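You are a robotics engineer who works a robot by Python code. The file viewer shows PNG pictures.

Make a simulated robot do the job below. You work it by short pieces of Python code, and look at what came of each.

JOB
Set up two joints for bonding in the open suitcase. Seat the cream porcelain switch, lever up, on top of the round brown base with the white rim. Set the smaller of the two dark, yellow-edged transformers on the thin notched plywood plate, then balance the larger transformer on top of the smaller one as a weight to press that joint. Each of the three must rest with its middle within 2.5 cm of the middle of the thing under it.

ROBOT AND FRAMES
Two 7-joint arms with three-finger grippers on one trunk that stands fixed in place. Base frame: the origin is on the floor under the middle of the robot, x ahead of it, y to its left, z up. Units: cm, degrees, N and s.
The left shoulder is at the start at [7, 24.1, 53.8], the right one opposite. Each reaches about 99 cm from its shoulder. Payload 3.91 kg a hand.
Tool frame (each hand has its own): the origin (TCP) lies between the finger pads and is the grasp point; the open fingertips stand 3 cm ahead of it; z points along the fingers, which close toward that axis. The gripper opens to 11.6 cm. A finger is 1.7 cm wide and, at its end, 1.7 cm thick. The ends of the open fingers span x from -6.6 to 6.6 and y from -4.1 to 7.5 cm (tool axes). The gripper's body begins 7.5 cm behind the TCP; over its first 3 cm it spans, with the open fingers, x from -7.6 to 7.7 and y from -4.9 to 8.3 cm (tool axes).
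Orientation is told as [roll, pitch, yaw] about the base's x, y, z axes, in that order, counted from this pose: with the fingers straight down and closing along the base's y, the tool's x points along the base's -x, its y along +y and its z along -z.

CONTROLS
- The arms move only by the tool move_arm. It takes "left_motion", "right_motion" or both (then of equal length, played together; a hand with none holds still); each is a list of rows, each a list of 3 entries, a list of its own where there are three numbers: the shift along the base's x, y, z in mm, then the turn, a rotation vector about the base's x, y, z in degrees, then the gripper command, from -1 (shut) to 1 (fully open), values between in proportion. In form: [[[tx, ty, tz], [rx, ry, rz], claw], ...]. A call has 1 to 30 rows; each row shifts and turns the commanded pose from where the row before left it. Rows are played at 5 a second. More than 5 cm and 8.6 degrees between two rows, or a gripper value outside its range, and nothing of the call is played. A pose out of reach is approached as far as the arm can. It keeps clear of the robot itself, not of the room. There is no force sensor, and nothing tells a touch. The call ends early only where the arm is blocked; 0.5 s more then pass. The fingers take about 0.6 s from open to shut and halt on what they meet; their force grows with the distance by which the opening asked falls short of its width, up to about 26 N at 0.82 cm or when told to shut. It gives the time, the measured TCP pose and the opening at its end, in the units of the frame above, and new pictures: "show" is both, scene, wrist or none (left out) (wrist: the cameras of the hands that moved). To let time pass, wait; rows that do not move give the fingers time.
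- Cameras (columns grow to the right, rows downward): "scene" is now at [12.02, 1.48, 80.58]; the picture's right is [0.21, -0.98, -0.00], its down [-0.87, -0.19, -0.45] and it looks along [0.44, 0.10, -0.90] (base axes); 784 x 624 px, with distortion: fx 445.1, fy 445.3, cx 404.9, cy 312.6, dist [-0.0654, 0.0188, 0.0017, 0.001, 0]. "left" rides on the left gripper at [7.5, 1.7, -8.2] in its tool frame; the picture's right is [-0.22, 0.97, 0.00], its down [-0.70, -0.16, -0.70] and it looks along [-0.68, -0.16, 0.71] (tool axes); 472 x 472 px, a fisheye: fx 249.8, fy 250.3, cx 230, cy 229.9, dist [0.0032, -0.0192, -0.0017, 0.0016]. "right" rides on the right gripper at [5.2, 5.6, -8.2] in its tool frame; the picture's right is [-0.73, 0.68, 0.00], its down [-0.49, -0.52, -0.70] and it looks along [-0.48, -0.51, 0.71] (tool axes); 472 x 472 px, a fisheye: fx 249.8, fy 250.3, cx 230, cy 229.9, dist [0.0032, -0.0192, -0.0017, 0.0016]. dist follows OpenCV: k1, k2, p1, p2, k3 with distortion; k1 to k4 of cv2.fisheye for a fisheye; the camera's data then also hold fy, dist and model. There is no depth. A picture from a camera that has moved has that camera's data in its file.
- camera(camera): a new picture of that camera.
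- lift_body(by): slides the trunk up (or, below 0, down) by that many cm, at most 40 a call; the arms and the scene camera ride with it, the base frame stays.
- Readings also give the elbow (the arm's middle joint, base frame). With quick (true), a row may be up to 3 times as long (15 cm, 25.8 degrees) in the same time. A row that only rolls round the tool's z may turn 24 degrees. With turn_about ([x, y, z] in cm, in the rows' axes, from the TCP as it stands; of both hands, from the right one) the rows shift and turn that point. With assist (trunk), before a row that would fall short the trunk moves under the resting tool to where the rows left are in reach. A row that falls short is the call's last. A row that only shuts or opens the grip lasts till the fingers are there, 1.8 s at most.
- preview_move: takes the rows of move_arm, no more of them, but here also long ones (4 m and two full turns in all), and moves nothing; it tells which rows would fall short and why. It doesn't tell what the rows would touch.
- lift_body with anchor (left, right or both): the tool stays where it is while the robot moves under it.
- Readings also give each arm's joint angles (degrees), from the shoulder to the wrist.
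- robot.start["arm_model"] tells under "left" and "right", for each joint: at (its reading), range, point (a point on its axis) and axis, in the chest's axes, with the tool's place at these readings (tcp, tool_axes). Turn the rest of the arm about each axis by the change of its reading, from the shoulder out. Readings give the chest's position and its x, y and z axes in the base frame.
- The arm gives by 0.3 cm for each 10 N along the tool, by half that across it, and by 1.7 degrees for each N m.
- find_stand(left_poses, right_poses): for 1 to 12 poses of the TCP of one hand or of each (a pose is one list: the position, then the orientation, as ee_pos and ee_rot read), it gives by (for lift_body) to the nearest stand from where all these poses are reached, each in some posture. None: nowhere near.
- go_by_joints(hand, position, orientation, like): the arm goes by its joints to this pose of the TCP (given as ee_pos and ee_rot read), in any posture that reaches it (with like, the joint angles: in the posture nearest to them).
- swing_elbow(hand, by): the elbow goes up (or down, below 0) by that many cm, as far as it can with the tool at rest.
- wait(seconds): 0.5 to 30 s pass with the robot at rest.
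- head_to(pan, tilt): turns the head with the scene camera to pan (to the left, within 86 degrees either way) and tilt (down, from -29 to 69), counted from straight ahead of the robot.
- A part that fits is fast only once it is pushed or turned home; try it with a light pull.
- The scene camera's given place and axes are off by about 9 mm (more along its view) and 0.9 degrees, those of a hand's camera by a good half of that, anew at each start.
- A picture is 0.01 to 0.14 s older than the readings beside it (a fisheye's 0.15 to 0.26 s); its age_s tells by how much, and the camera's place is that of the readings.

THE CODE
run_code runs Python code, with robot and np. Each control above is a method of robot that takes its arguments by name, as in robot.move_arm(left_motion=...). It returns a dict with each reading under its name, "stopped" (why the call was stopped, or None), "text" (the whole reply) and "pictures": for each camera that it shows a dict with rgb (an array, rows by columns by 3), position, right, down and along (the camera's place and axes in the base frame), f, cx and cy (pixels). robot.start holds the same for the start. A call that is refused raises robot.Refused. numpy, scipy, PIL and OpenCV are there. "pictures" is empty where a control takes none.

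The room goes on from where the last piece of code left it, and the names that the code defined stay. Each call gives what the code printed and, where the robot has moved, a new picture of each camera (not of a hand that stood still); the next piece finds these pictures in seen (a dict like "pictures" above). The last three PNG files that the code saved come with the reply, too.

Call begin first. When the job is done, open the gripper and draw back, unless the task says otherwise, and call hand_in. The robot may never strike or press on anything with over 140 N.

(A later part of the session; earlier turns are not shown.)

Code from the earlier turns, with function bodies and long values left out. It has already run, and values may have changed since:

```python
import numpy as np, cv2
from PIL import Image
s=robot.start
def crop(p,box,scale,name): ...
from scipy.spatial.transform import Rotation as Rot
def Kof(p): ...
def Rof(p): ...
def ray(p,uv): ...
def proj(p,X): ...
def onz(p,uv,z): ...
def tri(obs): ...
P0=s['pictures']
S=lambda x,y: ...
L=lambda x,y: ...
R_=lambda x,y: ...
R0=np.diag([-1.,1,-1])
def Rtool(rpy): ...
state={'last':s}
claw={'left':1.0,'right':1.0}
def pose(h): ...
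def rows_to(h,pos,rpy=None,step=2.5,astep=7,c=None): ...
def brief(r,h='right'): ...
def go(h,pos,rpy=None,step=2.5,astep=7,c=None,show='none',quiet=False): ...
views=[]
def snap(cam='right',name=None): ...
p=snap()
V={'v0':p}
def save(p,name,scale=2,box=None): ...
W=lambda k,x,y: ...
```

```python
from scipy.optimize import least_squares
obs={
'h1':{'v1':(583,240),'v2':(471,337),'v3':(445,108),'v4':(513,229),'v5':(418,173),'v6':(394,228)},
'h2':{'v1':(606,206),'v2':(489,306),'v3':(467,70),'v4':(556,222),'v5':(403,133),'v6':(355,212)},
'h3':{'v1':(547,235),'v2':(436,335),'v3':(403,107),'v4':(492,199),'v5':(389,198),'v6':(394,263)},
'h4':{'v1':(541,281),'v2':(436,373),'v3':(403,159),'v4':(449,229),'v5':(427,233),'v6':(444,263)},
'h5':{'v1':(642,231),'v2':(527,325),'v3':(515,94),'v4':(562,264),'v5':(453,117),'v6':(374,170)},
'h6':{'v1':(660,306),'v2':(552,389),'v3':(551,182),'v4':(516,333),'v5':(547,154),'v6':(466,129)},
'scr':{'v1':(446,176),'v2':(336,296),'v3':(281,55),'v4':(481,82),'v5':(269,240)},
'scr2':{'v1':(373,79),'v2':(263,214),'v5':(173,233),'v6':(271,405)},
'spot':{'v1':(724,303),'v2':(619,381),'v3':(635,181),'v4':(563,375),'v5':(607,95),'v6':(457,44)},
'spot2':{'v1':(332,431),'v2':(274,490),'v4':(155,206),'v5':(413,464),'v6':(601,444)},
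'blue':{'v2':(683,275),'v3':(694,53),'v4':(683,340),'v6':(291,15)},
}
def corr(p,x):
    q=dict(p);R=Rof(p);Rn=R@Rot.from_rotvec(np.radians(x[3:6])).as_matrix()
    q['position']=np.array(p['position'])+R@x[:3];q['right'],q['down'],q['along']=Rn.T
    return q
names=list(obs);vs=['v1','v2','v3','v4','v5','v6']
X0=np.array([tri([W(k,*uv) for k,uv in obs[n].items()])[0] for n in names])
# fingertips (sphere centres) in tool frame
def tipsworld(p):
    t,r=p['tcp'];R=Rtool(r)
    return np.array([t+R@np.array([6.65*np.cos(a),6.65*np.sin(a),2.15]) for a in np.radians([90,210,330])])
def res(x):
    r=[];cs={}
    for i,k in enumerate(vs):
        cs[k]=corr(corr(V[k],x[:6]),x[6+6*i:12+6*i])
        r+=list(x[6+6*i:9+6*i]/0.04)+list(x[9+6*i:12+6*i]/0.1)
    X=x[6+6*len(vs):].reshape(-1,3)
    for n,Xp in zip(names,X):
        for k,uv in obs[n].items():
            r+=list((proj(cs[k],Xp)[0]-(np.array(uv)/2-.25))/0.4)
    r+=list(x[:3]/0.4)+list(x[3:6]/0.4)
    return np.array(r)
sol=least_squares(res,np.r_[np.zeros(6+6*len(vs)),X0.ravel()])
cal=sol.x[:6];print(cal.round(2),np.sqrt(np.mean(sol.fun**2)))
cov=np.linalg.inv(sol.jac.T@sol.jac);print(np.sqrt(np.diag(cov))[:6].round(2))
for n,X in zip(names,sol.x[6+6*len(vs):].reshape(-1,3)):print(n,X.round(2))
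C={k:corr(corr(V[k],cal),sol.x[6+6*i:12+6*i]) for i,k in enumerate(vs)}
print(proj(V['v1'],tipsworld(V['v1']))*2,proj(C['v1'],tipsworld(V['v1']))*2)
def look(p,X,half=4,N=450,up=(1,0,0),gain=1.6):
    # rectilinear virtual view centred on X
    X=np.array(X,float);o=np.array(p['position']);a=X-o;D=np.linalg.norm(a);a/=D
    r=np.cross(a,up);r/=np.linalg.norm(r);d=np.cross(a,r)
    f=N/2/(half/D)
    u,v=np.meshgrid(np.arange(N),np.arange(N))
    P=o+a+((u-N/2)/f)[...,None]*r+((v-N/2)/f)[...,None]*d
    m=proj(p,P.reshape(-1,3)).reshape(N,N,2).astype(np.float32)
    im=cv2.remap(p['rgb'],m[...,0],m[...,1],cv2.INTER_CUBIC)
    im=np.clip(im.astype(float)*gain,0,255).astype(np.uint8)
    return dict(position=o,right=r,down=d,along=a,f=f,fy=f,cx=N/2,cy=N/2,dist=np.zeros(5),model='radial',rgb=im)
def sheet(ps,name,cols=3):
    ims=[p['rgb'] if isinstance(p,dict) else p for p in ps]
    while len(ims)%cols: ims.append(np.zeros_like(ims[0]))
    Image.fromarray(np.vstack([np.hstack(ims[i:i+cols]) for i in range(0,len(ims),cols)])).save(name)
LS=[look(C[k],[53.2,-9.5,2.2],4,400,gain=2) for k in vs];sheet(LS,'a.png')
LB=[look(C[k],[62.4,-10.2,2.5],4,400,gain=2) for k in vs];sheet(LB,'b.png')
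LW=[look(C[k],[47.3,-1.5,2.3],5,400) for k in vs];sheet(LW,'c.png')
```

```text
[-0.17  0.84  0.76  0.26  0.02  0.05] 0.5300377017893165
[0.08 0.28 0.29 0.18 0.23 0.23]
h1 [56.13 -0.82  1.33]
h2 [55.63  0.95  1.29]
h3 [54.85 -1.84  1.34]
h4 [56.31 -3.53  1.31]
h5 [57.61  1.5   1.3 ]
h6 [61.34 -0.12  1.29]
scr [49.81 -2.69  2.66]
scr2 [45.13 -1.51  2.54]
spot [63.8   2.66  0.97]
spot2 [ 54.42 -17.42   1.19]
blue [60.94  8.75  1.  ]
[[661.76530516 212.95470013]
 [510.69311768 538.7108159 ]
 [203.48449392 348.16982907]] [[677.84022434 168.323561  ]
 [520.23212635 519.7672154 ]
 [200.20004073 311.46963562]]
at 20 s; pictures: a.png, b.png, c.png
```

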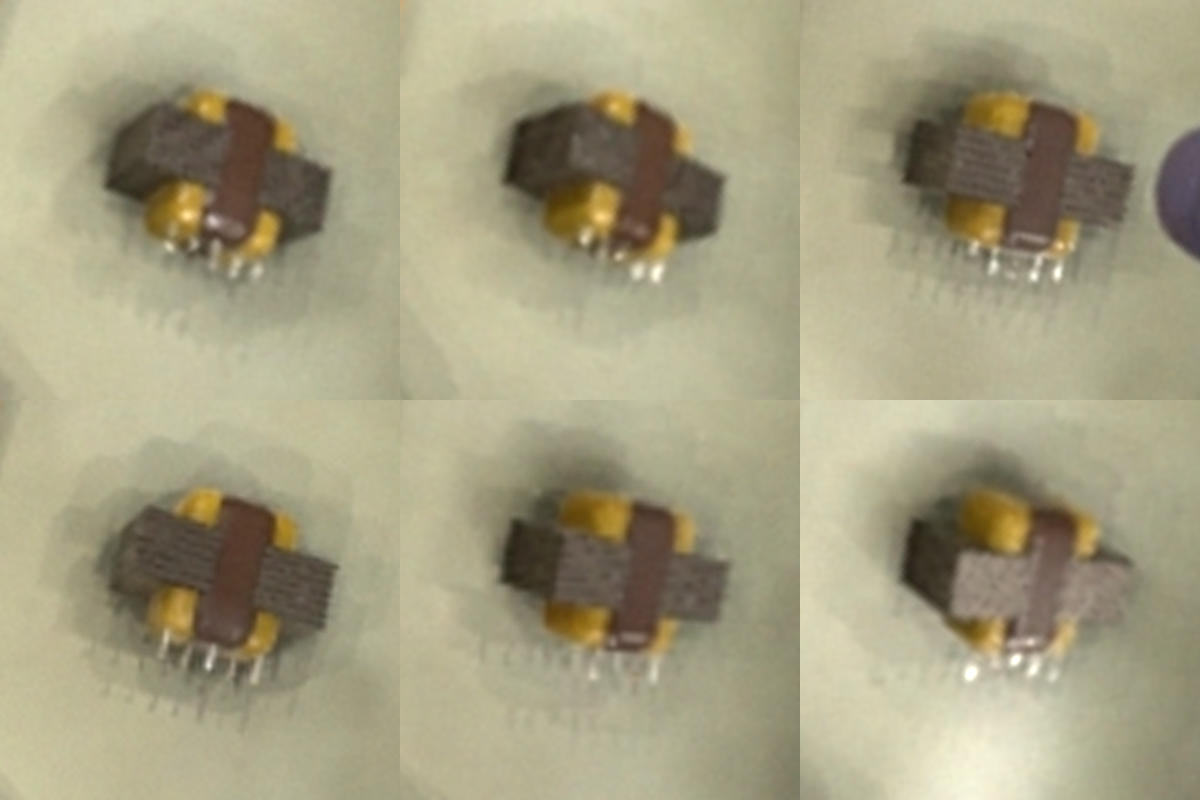

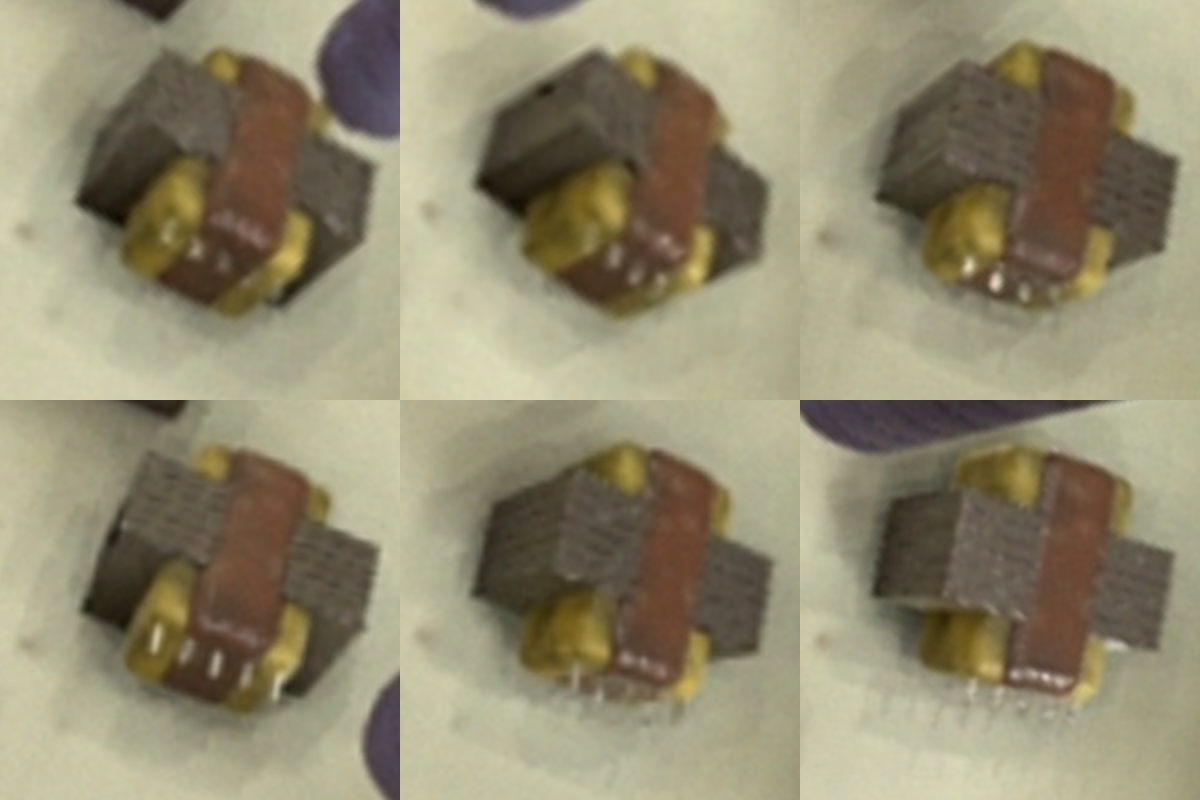

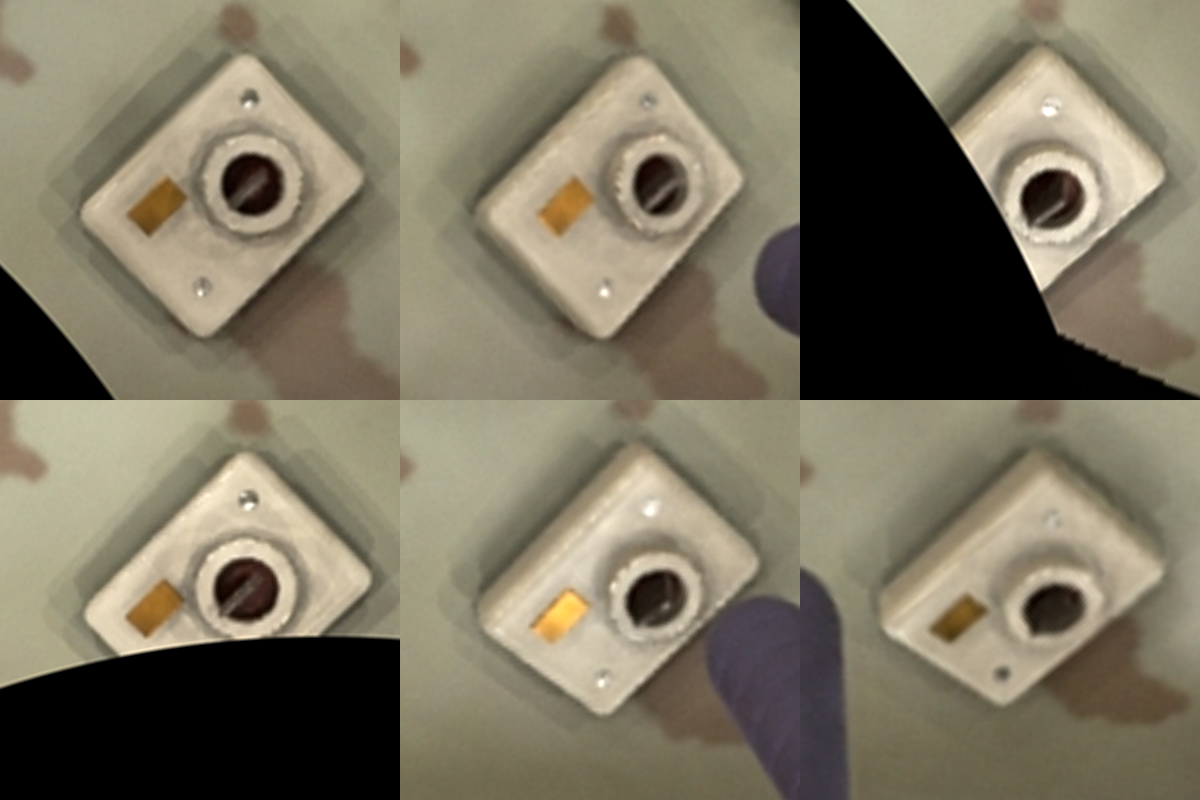

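```python
tipobs=np.array([[686,173],[524,531],[203,313]])/2-.25
def res2(x):
    r=res(x)
    t=(proj(corr(V['v1'],x[:6]),tipsworld(V['v1']))-tipobs).ravel()/1.5
    return np.r_[r,t]
sol=least_squares(res2,sol.x)
cal=sol.x[:6];print(cal.round(2),np.sqrt(np.mean(sol.fun**2)),sol.fun[-6:].round(1))
for n,X in zip(names,sol.x[6+6*len(vs):].reshape(-1,3)):print(n,X.round(2))
Cold=C
C={k:corr(corr(V[k],cal),sol.x[6+6*i:12+6*i]) for i,k in enumerate(vs)}
def T(Ls,d):
    o=[]
    for i,(x,y) in d.items():
        oo,dd=ray(Ls[i],(x-400*(i%3),y-400*(i//3)))
        uv=proj(Cold[vs[i]],oo+dd*10)[0]
        o.append((C[vs[i]],tuple(uv)))
    return tri(o)
print('small')
print('LF',T(LS,{2:(958,128),3:(150,507),4:(563,535),5:(958,553),1:(585,103)}))
print('LN',T(LS,{2:(947,192),4:(555,598),5:(950,615),1:(570,160)}))
print('RF',T(LS,{0:(332,170),1:(724,176),2:(1133,160),3:(337,565),4:(728,562),5:(1133,562)}))
print('RN',T(LS,{0:(322,230),1:(715,235),2:(1122,226),3:(327,626),4:(722,622),5:(1128,622)}))
print('botLN',T(LS,{0:(106,186),1:(503,182),2:(905,182),4:(503,580),5:(903,575)}))
print('big')
print('LF',T(LB,{0:(166,52),1:(597,48),2:(968,60),3:(150,451),4:(581,470),5:(962,490)}))
print('LN',T(LB,{0:(146,135),1:(580,120),2:(945,155),3:(123,535),4:(558,570),5:(945,597)}))
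print('RF',T(LB,{0:(377,166),1:(769,183),2:(1179,158),3:(379,547),4:(774,562),5:(1174,552)}))
print('RN',T(LB,{0:(363,240),1:(760,255),2:(1165,248),3:(363,630),4:(760,652),5:(1160,648)}))
print('botLN',T(LB,{0:(78,201),1:(476,185),2:(877,196),3:(82,607),4:(473,595),5:(874,595)}))
print('band near',T(LB,{0:(245,232),1:(660,247),2:(1040,258),3:(232,635),4:(642,665),5:(1040,680)}))
print('band far',T(LB,{0:(277,75),1:(690,80),2:(1083,65),3:(272,465),4:(686,468),5:(1080,466)}))
print('pin',T(LB,{0:(167,237),2:(968,272),3:(157,645),4:(576,685),5:(972,695)}))
print('switch')
zt=2.6
for i,cs in {0:[(245,50),(368,177),(203,343),(76,213)]}.items():
    for c in cs: print(onz(LW[0],c,zt).round(2))
print('ring',T(LW,{0:(252,184),1:(660,184),2:(1052,198),3:(246,590),4:(655,600),5:(1057,608)}))
print('corner R',T(LW,{0:(363,177),1:(743,181),2:(1164,174),3:(371,579),4:(758,563),5:(1162,570)}))
print('corner N',T(LW,{0:(203,338),1:(604,339),4:(603,715),5:(1002,706)}))
```

```text
[-0.3   0.67  0.93  0.32  0.26  0.  ] 0.5911660883569685 [-0.7 -0.3 -1.  -1.6 -2.   1. ]
h1 [56.08 -0.83  1.05]
h2 [55.58  0.95  1.02]
h3 [54.81 -1.86  1.06]
h4 [56.28 -3.55  1.03]
h5 [57.57  1.5   1.03]
h6 [61.3  -0.11  1.02]
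scr [49.76 -2.73  2.37]
scr2 [45.07 -1.56  2.24]
spot [63.75  2.68  0.71]
spot2 [ 54.43 -17.45   0.89]
blue [60.87  8.77  0.75]
small
LF (array([54.73, -8.18,  2.88]), [0.05, 0.07, 0.07, 0.07, 0.1])
LN (array([53.54, -7.94,  2.87]), [0.04, 0.01, 0.02, 0.03])
RF (array([ 53.89, -12.06,   2.87]), [0.01, 0.03, 0.08, 0.04, 0.05, 0.04])
RN (array([ 52.63, -11.85,   2.87]), [0.07, 0.04, 0.05, 0.02, 0.03, 0.13])
botLN (array([53.55, -8.  ,  0.66]), [0.04, 0.03, 0.05, 0.01, 0.03])
big
LF (array([64.43, -8.56,  3.88]), [0.05, 0.04, 0.03, 0.06, 0.07, 0.14])
LN (array([62.5 , -8.19,  3.78]), [0.17, 0.17, 0.02, 0.04, 0.03, 0.07])
RF (array([ 63.35, -13.45,   3.81]), [0.01, 0.05, 0.02, 0.02, 0.05, 0.08])
RN (array([ 61.41, -12.98,   3.85]), [0.04, 0.1, 0.03, 0.07, 0.02, 0.04])
botLN (array([62.51, -8.09,  0.87]), [0.03, 0.01, 0.01, 0.06, 0.04, 0.03])
band near (array([ 60.91, -10.36,   3.57]), [0.07, 0.12, 0.04, 0.02, 0.1, 0.06])
band far (array([ 64.98, -11.24,   3.69]), [0.04, 0.09, 0.03, 0.01, 0.04, 0.11])
pin (array([60.59, -9.01,  3.18]), [0.04, 0.03, 0.04, 0.08, 0.04])
switch
[51.01 -2.59  2.6 ]
[47.88 -5.71  2.6 ]
[43.77 -1.55  2.6 ]
[46.99  1.55  2.6 ]
ring (array([47.63, -2.72,  2.98]), [0.02, 0.02, 0.03, 0.02, 0.05, 0.06])
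corner R (array([47.81, -5.71,  2.06]), [0.03, 0.07, 0.02, 0.05, 0.04, 0.06])
corner N (array([43.8 , -1.6 ,  2.14]), [0.02, 0.02, 0.05, 0.05])
at 20 s; pictures: none, as the robot has not moved
```

```python
def grip(h,c,n=2):
    claw[h]=c
    r=robot.move_arm(**{h+'_motion':[[[0,0,0],[0,0,0],float(c)]]*n},show='none');state['last']=r
    brief(r,h);return r
Wc=lambda k,x,y:(C[k],(x/2-.25,y/2-.25))
for h in (10,11,12,13):
    print('h',h)
    print(' right rim v5',[onz(*Wc('v5',*u),h)[:2].round(1).tolist() for u in [(100,616),(250,653),(450,679),(650,684)]])
    print(' right rim v6',[onz(*Wc('v6',*u),h)[:2].round(1).tolist() for u in [(420,712),(650,655),(850,573)]])
    print(' right rim v1',[onz(*Wc('v1',*u),h)[:2].round(1).tolist() for u in [(120,555),(290,658),(400,712)]])
    print(' right rim v3',[onz(*Wc('v3',*u),h)[:2].round(1).tolist() for u in [(120,577),(240,650),(340,703)]])
    print(' near rim v6',[onz(*Wc('v6',*u),h)[:2].round(1).tolist() for u in [(100,613),(200,677),(300,714)]])
    print(' near rim sc',[onz(P0['scene'],u,h)[:2].round(1).tolist() for u in [(400,352),(450,372),(500,392)]])
print('box corner top near',tri([Wc('v1',597,517),Wc('v3',503,447),Wc('v5',688,393)]))
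print('box corner bot near',tri([Wc('v1',588,477),Wc('v3',497,405),Wc('v5',667,354)]))
print('base top',tri([Wc('v4',689,556),Wc('v2',858,432)]))
grip('right',0.0,3); V['g0']=snap(); sc=robot.camera(camera='scene')['pictures']['scene']
save(V['g0'],'a.png'); save(sc,'b.png',3,(380,120,640,430))
```

```text
h 10
 right rim v5 [[31.9, -22.6], [43.3, -25.3], [56.2, -28.2], [70.9, -32.1]]
 right rim v6 [[32.0, -22.9], [49.9, -27.1], [63.6, -30.5]]
 right rim v1 [[47.1, -24.5], [59.1, -27.5], [70.2, -30.6]]
 right rim v3 [[55.7, -27.4], [64.7, -29.8], [74.5, -33.2]]
 near rim v6 [[26.9, 1.8], [22.8, -7.5], [22.4, -17.1]]
 near rim sc [[38.9, 8.3], [37.2, -0.6], [35.5, -9.2]]
h 11
 right rim v5 [[34.1, -20.4], [44.6, -22.9], [56.3, -25.6], [69.8, -29.1]]
 right rim v6 [[34.6, -20.8], [51.0, -24.7], [63.6, -27.8]]
 right rim v1 [[47.1, -22.5], [58.1, -25.1], [68.3, -28.1]]
 right rim v3 [[55.7, -25.1], [63.9, -27.3], [72.9, -30.4]]
 near rim v6 [[29.9, 1.8], [26.1, -6.8], [25.8, -15.5]]
 near rim sc [[38.5, 8.2], [36.8, -0.6], [35.2, -9.0]]
h 12
 right rim v5 [[36.2, -18.3], [45.8, -20.5], [56.5, -22.9], [68.7, -26.2]]
 right rim v6 [[37.2, -18.7], [52.1, -22.3], [63.5, -25.1]]
 right rim v1 [[47.2, -20.4], [57.2, -22.8], [66.4, -25.5]]
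 right rim v3 [[55.7, -22.7], [63.1, -24.7], [71.3, -27.6]]
 near rim v6 [[32.9, 1.8], [29.5, -6.0], [29.2, -13.9]]
 near rim sc [[38.1, 8.1], [36.5, -0.5], [34.9, -8.9]]
h 13
 right rim v5 [[38.4, -16.1], [47.0, -18.1], [56.6, -20.3], [67.6, -23.2]]
 right rim v6 [[39.7, -16.7], [53.2, -19.9], [63.4, -22.4]]
 right rim v1 [[47.2, -18.3], [56.2, -20.5], [64.5, -22.9]]
 right rim v3 [[55.7, -20.4], [62.3, -22.2], [69.7, -24.7]]
 near rim v6 [[35.9, 1.8], [32.8, -5.2], [32.6, -12.4]]
 near rim sc [[37.7, 8.0], [36.1, -0.5], [34.5, -8.7]]
box corner top near (array([ 68.4 , -10.15,   3.86]), [0.04, 0.05, 0.06])
box corner bot near (array([ 68.33, -10.07,   0.64]), [0.05, 0.06, 0.01])
base top (array([74.19, 12.98,  4.78]), [0.03, 0.03])
t 20.7 right [58.29, -2.78, 13.92] [-0.1, -0.3, -90.0] w 5.73 q [120.4, -14.5, 16.1, 91.0, -5.5, -33.9, 131.7] elb [39.44, -13.73, 69.13] chest [0.25, 0.07, 53.99] stopped None
at 21 s; pictures: scene, right, a.png, b.png
```

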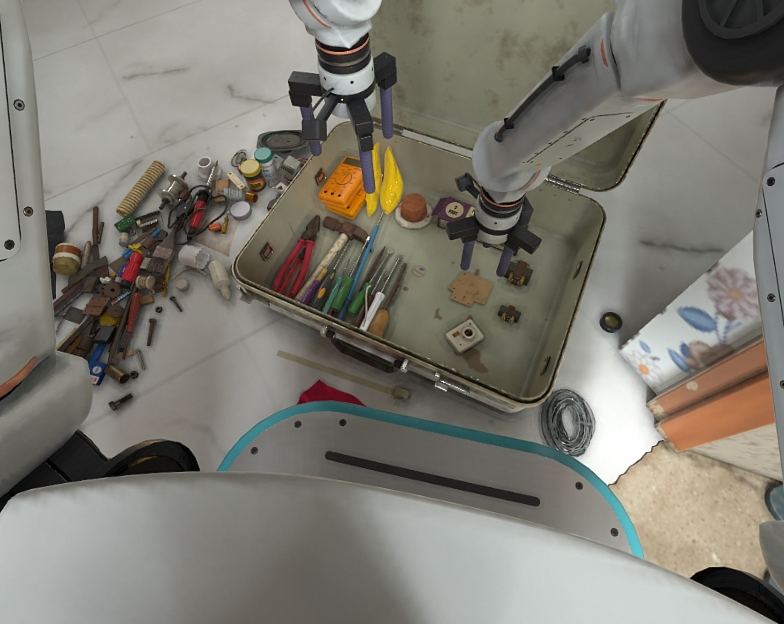

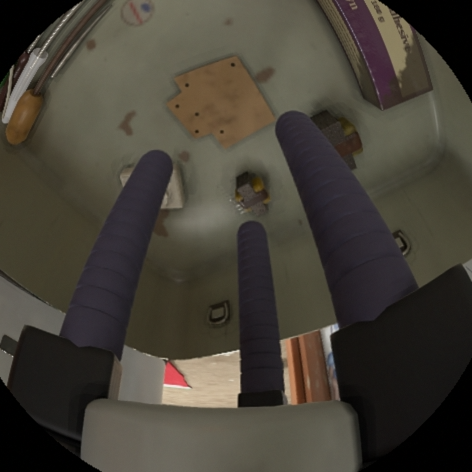

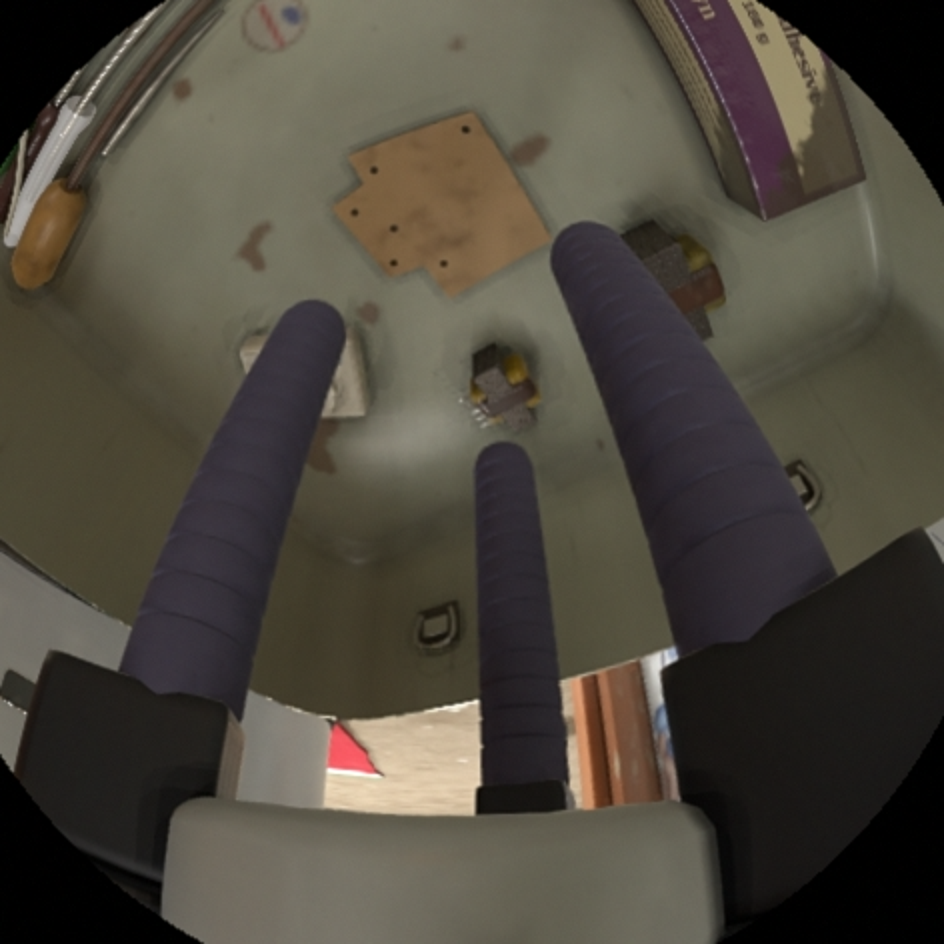

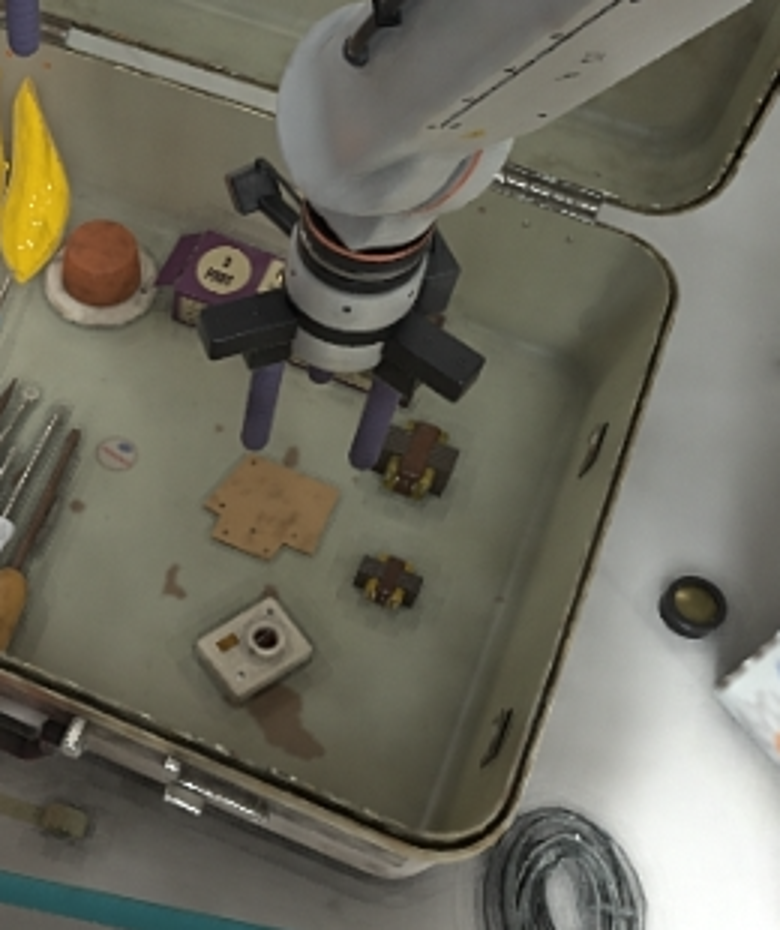

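```python
def ortho(p,cx,cy,z,half=10,N=500,gain=1.6,grid=2):
    u,v=np.meshgrid(np.arange(N),np.arange(N));k=2*half/N
    P=np.stack([cx-(v-N/2)*k,cy-(u-N/2)*k,np.full(u.shape,z,float)],-1)
    m=proj(p,P.reshape(-1,3)).reshape(N,N,2).astype(np.float32)
    im=cv2.remap(p['rgb'],m[...,0],m[...,1],cv2.INTER_CUBIC)
    im=np.clip(im.astype(float)*gain,0,255).astype(np.uint8)
    if grid:
        ov=im.copy()
        for x in np.arange(np.ceil((cx-half)/grid)*grid,cx+half,grid):
            vv=int(round(N/2-(x-cx)/k));cv2.line(ov,(0,vv),(N,vv),(0,255,255),1);cv2.putText(im,'%g'%x,(2,vv-2),0,0.4,(255,0,0),1)
        for y in np.arange(np.ceil((cy-half)/grid)*grid,cy+half,grid):
            uu=int(round(N/2-(y-cy)/k));cv2.line(ov,(uu,0),(uu,N),(0,255,255),1);cv2.putText(im,'%g'%y,(uu+2,N-4),0,0.4,(255,0,0),1)
        im=cv2.addWeighted(im,0.75,ov,0.25,0)
    return im
C['p0']=corr(P0['right'],cal);C['v0']=corr(V['v0'],cal)
sheet([ortho(C[k],57,-19,13.5,10,500) for k in ['p0','v0','v3','v5']],'a.png',2)
tips0=np.array([[588,259],[504,470],[314,331]])/2-.25
def tipsw(p,w,z=2.15):
    t,r=p['tcp'];R=Rtool(r);rr=w/2+.85
    return np.array([t+R@np.array([rr*np.cos(a),rr*np.sin(a),z]) for a in np.radians([90,210,330])])
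print(proj(corr(V['g0'],cal),tipsw(V['g0'],5.73))*2+.5)
```

```text
[[592.42819927 256.03381142]
 [508.94375471 464.3158805 ]
 [319.83287841 331.03715096]]
at 21 s; pictures: a.png
```

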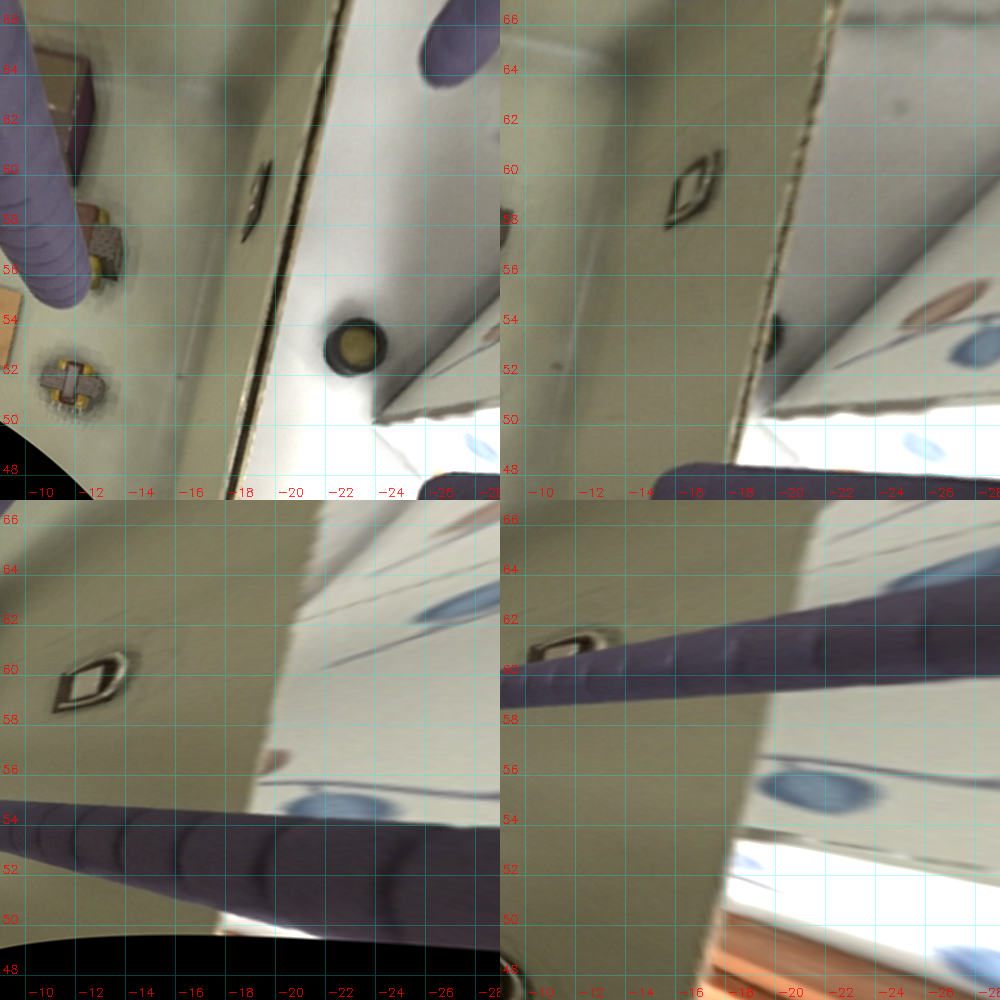

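```python
def csnap(k):
    V[k]=snap();C[k]=corr(V[k],cal);return C[k]
go('left',[55,36,35],[0,0,0])
go('right',[58,-2.8,18],[0,0,-90],c=1.0)
go('right',[68,8,17],[0,0,-20]);csnap('b1')
go('right',[70,14,17],[0,0,-20]);csnap('b2')
go('right',[70,11,17],[0,0,40]);csnap('b3')
LBa=[look(C[k],[74.2,13,3],8,500) for k in ['b1','b2','b3','v4']];sheet(LBa,'a.png',2)
```

```text
t 23.9 left [54.74, 35.88, 35.23] [-0.1, 0.1, 0.0] w 11.59 q [153.2, 11.6, -9.1, 109.6, 3.7, -49.0, 6.2] elb [26.26, 32.08, 84.54] chest [0.23, 0.1, 53.99] stopped None
t 24.9 right [57.85, -2.92, 18.1] [0.2, 0.4, -90.0] w 11.59 q [126.1, -12.6, 18.3, 94.6, -5.1, -36.0, 132.4] elb [37.72, -15.35, 72.24] chest [0.27, 0.04, 53.7] stopped None
t 27.7 right [67.93, 7.98, 17.05] [-0.2, 0.2, -20.1] w 11.59 q [103.9, -12.8, 34.0, 56.0, -19.3, -65.5, 82.2] elb [42.17, -14.03, 59.38] chest [0.22, 0.03, 53.69] stopped None
t 29.3 right [69.85, 13.95, 16.88] [0.1, -0.2, -19.8] w 11.59 q [94.2, -21.9, 34.1, 33.7, -14.6, -77.2, 82.7] elb [40.8, -8.69, 53.49] chest [0.22, 0.04, 53.69] stopped None
t 32.6 right [70.02, 11.09, 16.95] [0.0, 0.3, 39.7] w 11.59 q [95.0, -15.4, 42.1, 40.5, -24.4, -76.5, 25.1] elb [42.21, -11.85, 54.52] chest [0.28, -0.01, 53.72] stopped None
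at 33 s; pictures: scene, right, left, a.png
```

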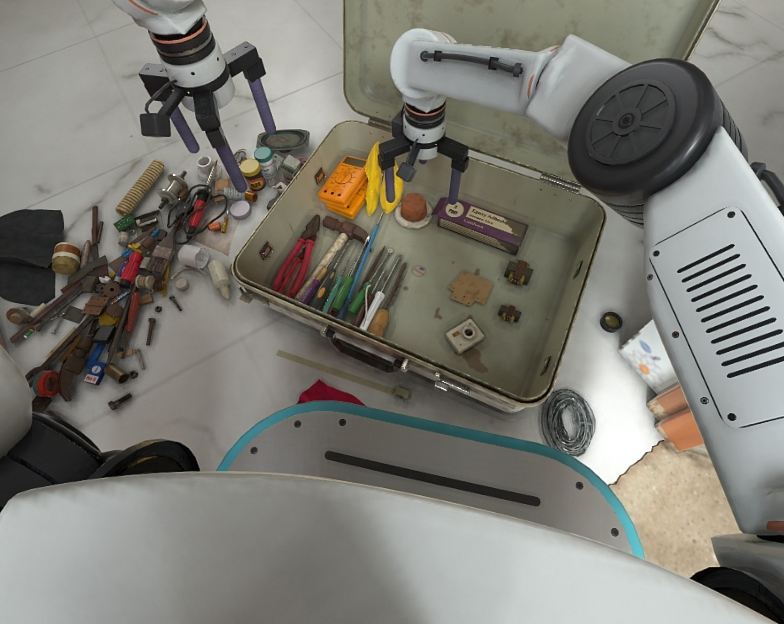

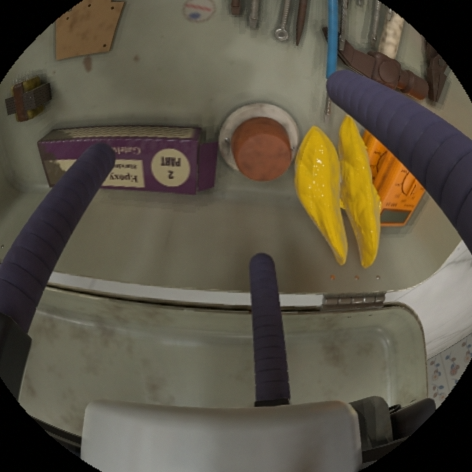

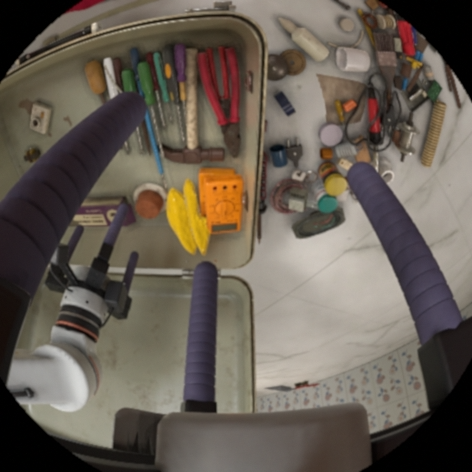

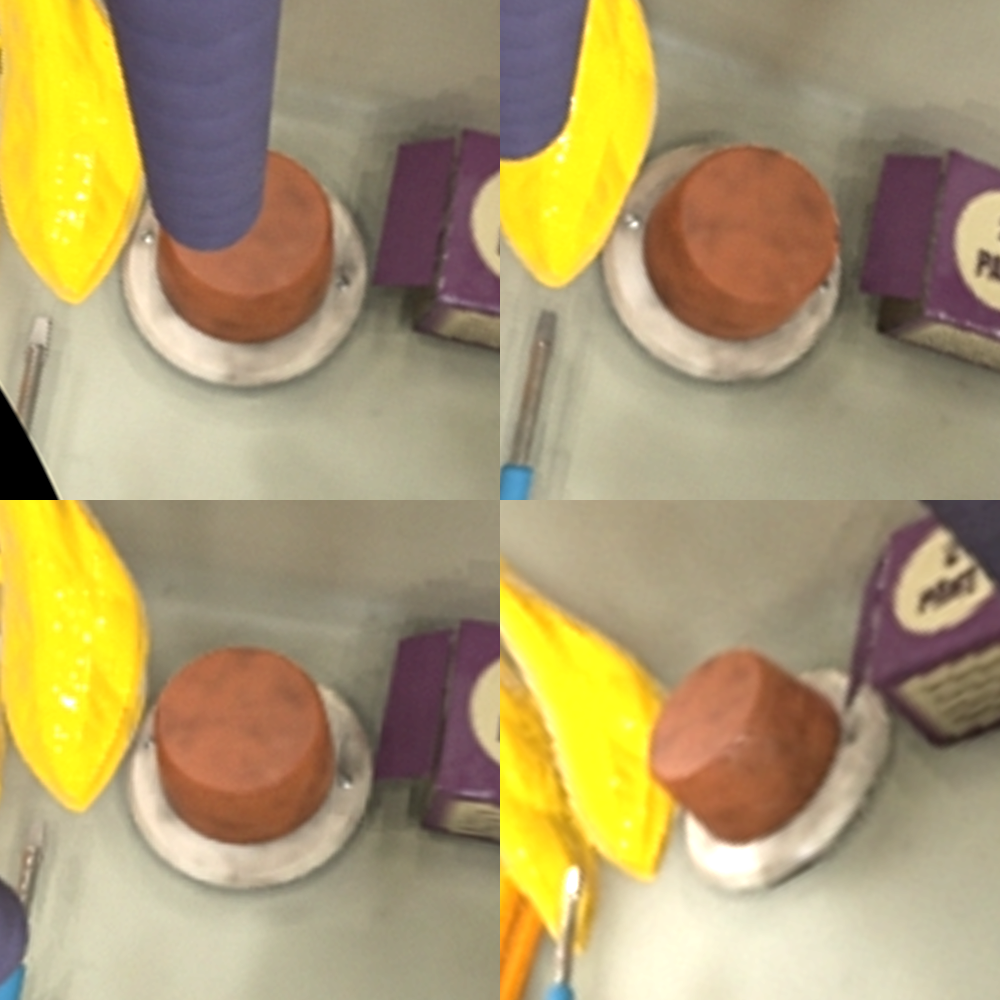

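```python
def TL(Ls,d,N,cols): return tri([(Ls[i],(x-N*(i%cols),y-N*(i//cols))) for i,(x,y) in d.items()])
print('base top',TL(LBa,{0:(250,222),1:(759,222),2:(240,716),3:(706,714)},500,2))
print('screw',TL(LBa,{0:(149,238),1:(634,222)},500,2))
print('yellow tip',TL(LBa,{0:(77,302),1:(555,287),2:(80,811),3:(648,879)},500,2))
print('flap',TL(LBa,{0:(401,142),1:(886,155),2:(400,638)},500,2),TL(LBa,{0:(374,284),1:(861,291),2:(377,778)},500,2))
go('right',[64,3,24],[0,0,0])
go('right',[56,-18,29],[0,0,0])
go('left',[58,18,26],[0,0,0])
go('left',[57,3,15],[0,0,0]);V['l1']=snap('left')
go('left',[54,0,14],[0,0,-70]);V['l2']=snap('left')
go('left',[49,0,14],[0,0,-135]);V['l3']=snap('left')
save(V['l1'],'a.png');save(V['l2'],'b.png');save(V['l3'],'c.png')
```

```text
base top (array([74.46, 13.18,  4.84]), [0.16, 0.13, 0.01, 0.07])
screw (array([75.43, 16.46,  1.03]), [0.01, 0.01])
yellow tip (array([72.84, 18.8 ,  1.56]), [0.15, 0.09, 0.03, 0.08])
flap (array([78.27,  7.87,  2.94]), [0.07, 0.04, 0.03]) (array([73.21,  9.02,  2.73]), [0.02, 0.0, 0.01])
t 34.8 right [64.18, 2.67, 24.12] [-0.2, -0.3, 0.0] w 11.59 q [118.2, -4.1, 35.0, 77.8, -22.2, -59.7, 63.6] elb [40.83, -19.81, 69.24] chest [0.14, -0.0, 54.2] stopped None
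t 36.9 right [57.83, -12.51, 27.61] [0.4, -0.2, 0.2] w 11.59 q [132.9, 13.7, 27.1, 104.1, -30.3, -50.2, 57.6] elb [35.29, -31.5, 76.87] chest [0.12, -0.01, 54.24] stopped stopped in row 9 (right hand): the arm was blocked; the commanded pose is now the measured one
t 39.2 left [57.98, 17.91, 26.1] [0.1, 0.3, -0.1] w 11.59 q [138.2, -4.3, 5.3, 104.7, 9.1, -38.6, 17.5] elb [33.97, 20.85, 79.41] chest [0.13, -0.04, 54.23] stopped None
t 41.2 left [56.87, 3.18, 14.88] [0.3, -0.2, 0.2] w 11.59 q [123.5, -18.3, 13.6, 94.4, 3.6, -31.3, 34.6] elb [37.91, 11.67, 70.91] chest [0.13, -0.05, 54.17] stopped None
t 44.4 left [55.5, 1.51, 14.18] [-2.5, 1.8, -46.7] w 11.59 q [118.5, -8.7, 23.1, 93.0, -19.2, -37.4, 7.5] elb [40.26, 16.9, 69.3] chest [0.36, -0.22, 54.28] stopped stopped in row 10 (right hand): the arm was blocked; the commanded pose is now the measured one
t 48.2 left [50.12, 0.16, 13.94] [-0.9, -0.1, -120.5] w 11.59 q [112.0, 4.4, 39.2, 102.7, -57.8, -47.1, -30.0] elb [42.25, 24.75, 65.94] chest [0.27, -0.02, 54.26] stopped None
at 49 s; pictures: scene, right, left, a.png, b.png, c.png
```

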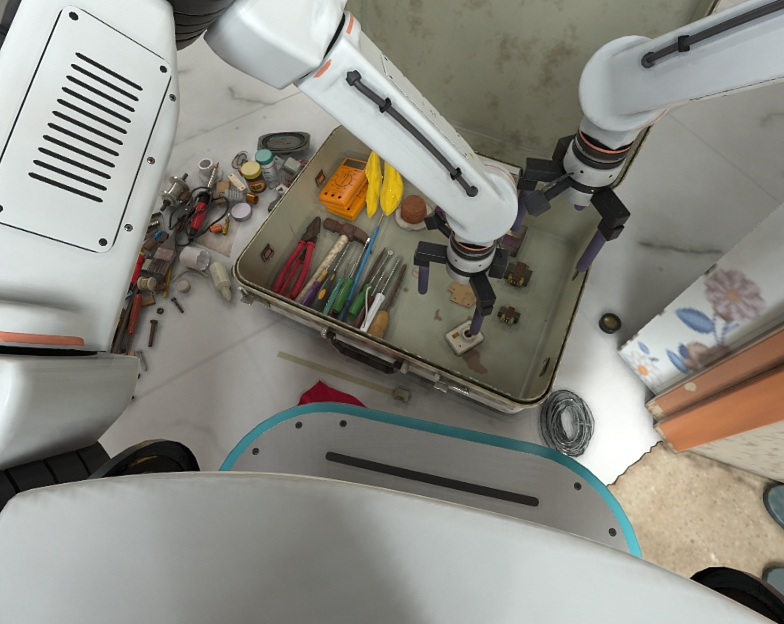

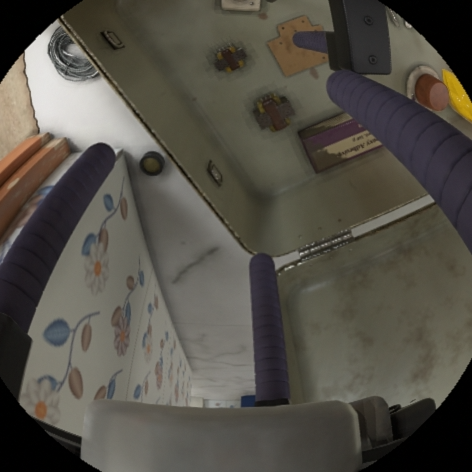

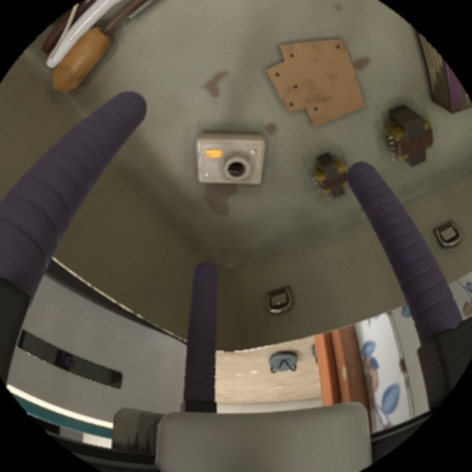

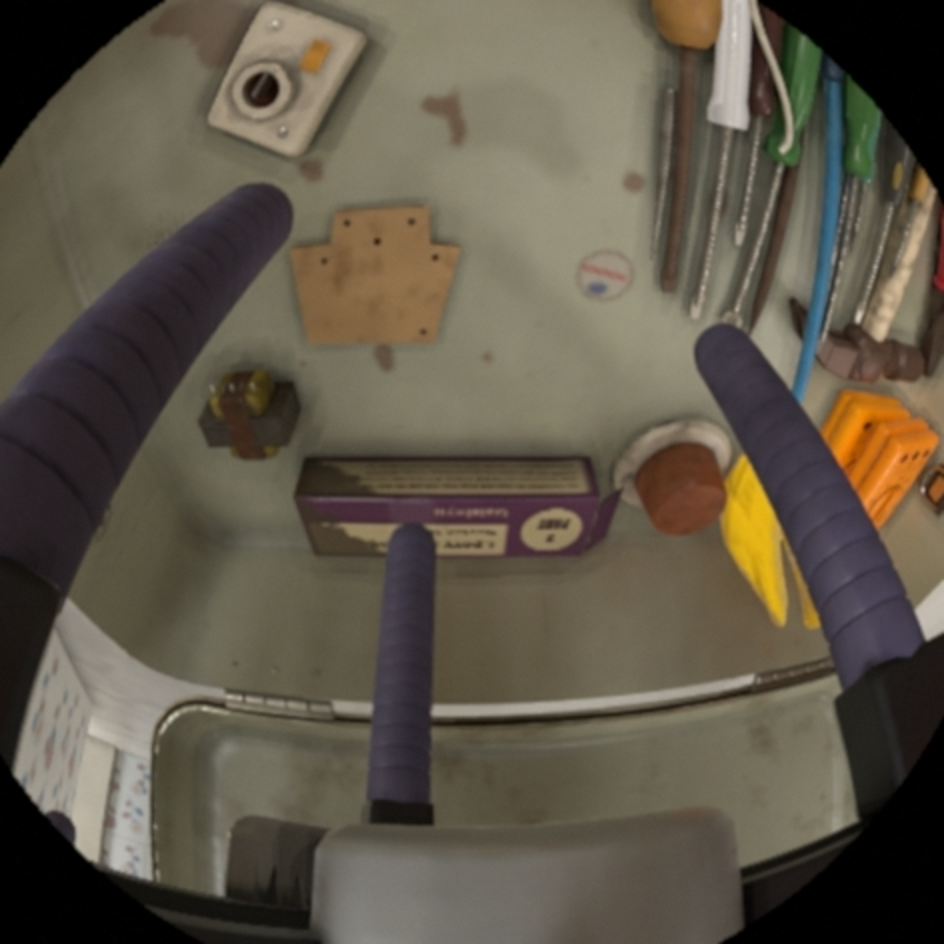

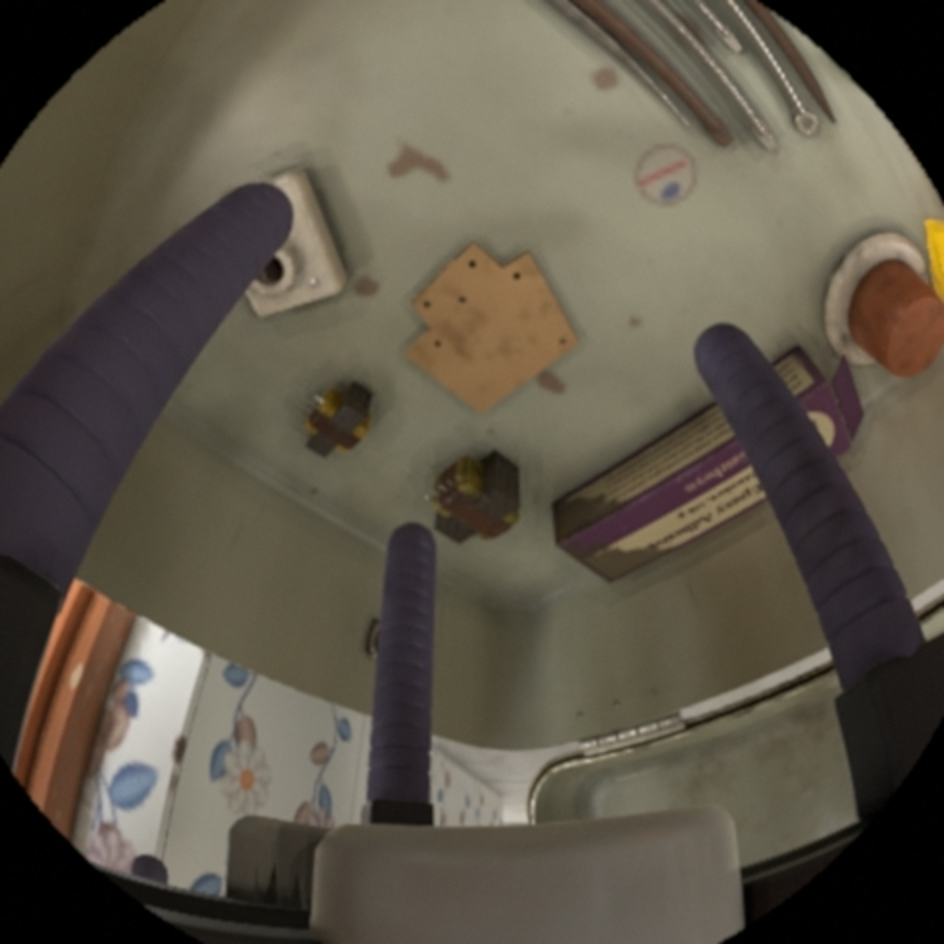

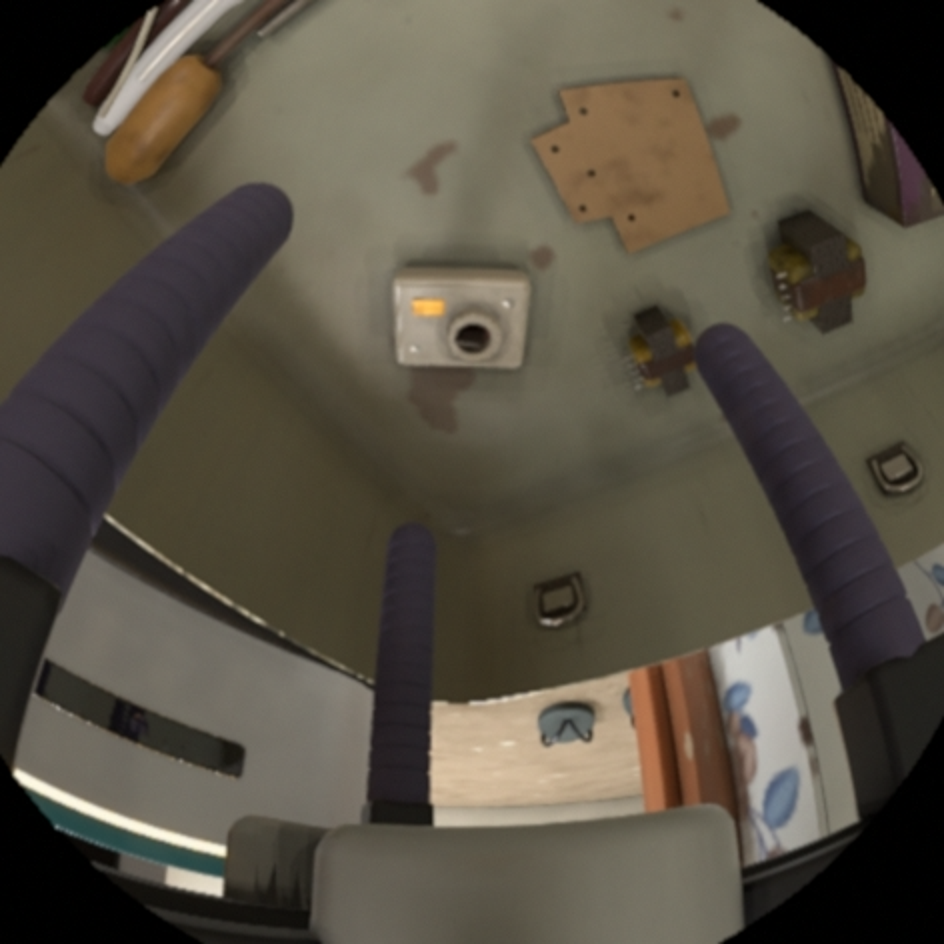

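```python
print(state['last']['text'])
r=robot.head_to(pan=-55,tilt=15);state['last']=r;H1=r['pictures']['scene'];save(H1,'a.png',1)
r=robot.head_to(pan=-45,tilt=45);state['last']=r;H2=r['pictures']['scene'];save(H2,'b.png',1)
print(r['text'])
```

```text
time: 48.7
left_ee_pos: [50.12, 0.16, 13.93]
left_ee_rot: [-0.9, -0.2, -120.4]
left_grip_width: 11.59
left_joint angles: [112.0, 4.4, 39.2, 102.7, -57.7, -47.1, -29.9]
left_elbow: [42.25, 24.75, 65.94]
right_ee_pos: [56.9, -12.47, 27.53]
right_ee_rot: [0.2, 0.8, 3.4]
right_grip_width: 11.59
right_joint angles: [133.2, 13.4, 27.2, 105.0, -29.8, -50.6, 55.1]
right_elbow: [35.66, -31.07, 77.32]
trunk travel left (down, up): [-8.0, 76.0]
chest position: [0.27, -0.02, 54.26]
chest axes: [[1.0, 0.0, -0.0043], [0.0, 1.0, 0.0004], [0.0043, -0.0004, 1.0]]
head pan, tilt: [12.4, 63.3]
time: 51.9
left_ee_pos: [50.12, 0.17, 13.94]
left_ee_rot: [-0.9, -0.2, -120.4]
left_grip_width: 11.59
left_joint angles: [112.0, 4.4, 39.2, 102.7, -57.7, -47.1, -29.9]
left_elbow: [42.25, 24.75, 65.94]
right_ee_pos: [56.9, -12.47, 27.53]
right_ee_rot: [0.2, 0.8, 3.4]
right_grip_width: 11.59
right_joint angles: [133.2, 13.4, 27.2, 105.0, -29.8, -50.6, 55.1]
right_elbow: [35.66, -31.07, 77.32]
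trunk travel left (down, up): [-8.0, 76.0]
chest position: [0.27, -0.02, 54.26]
chest axes: [[1.0, 0.0, -0.0043], [0.0, 1.0, 0.0005], [0.0043, -0.0005, 1.0]]
head pan, tilt: [-45.0, 45.1]
at 52 s; pictures: scene, a.png, b.png
```

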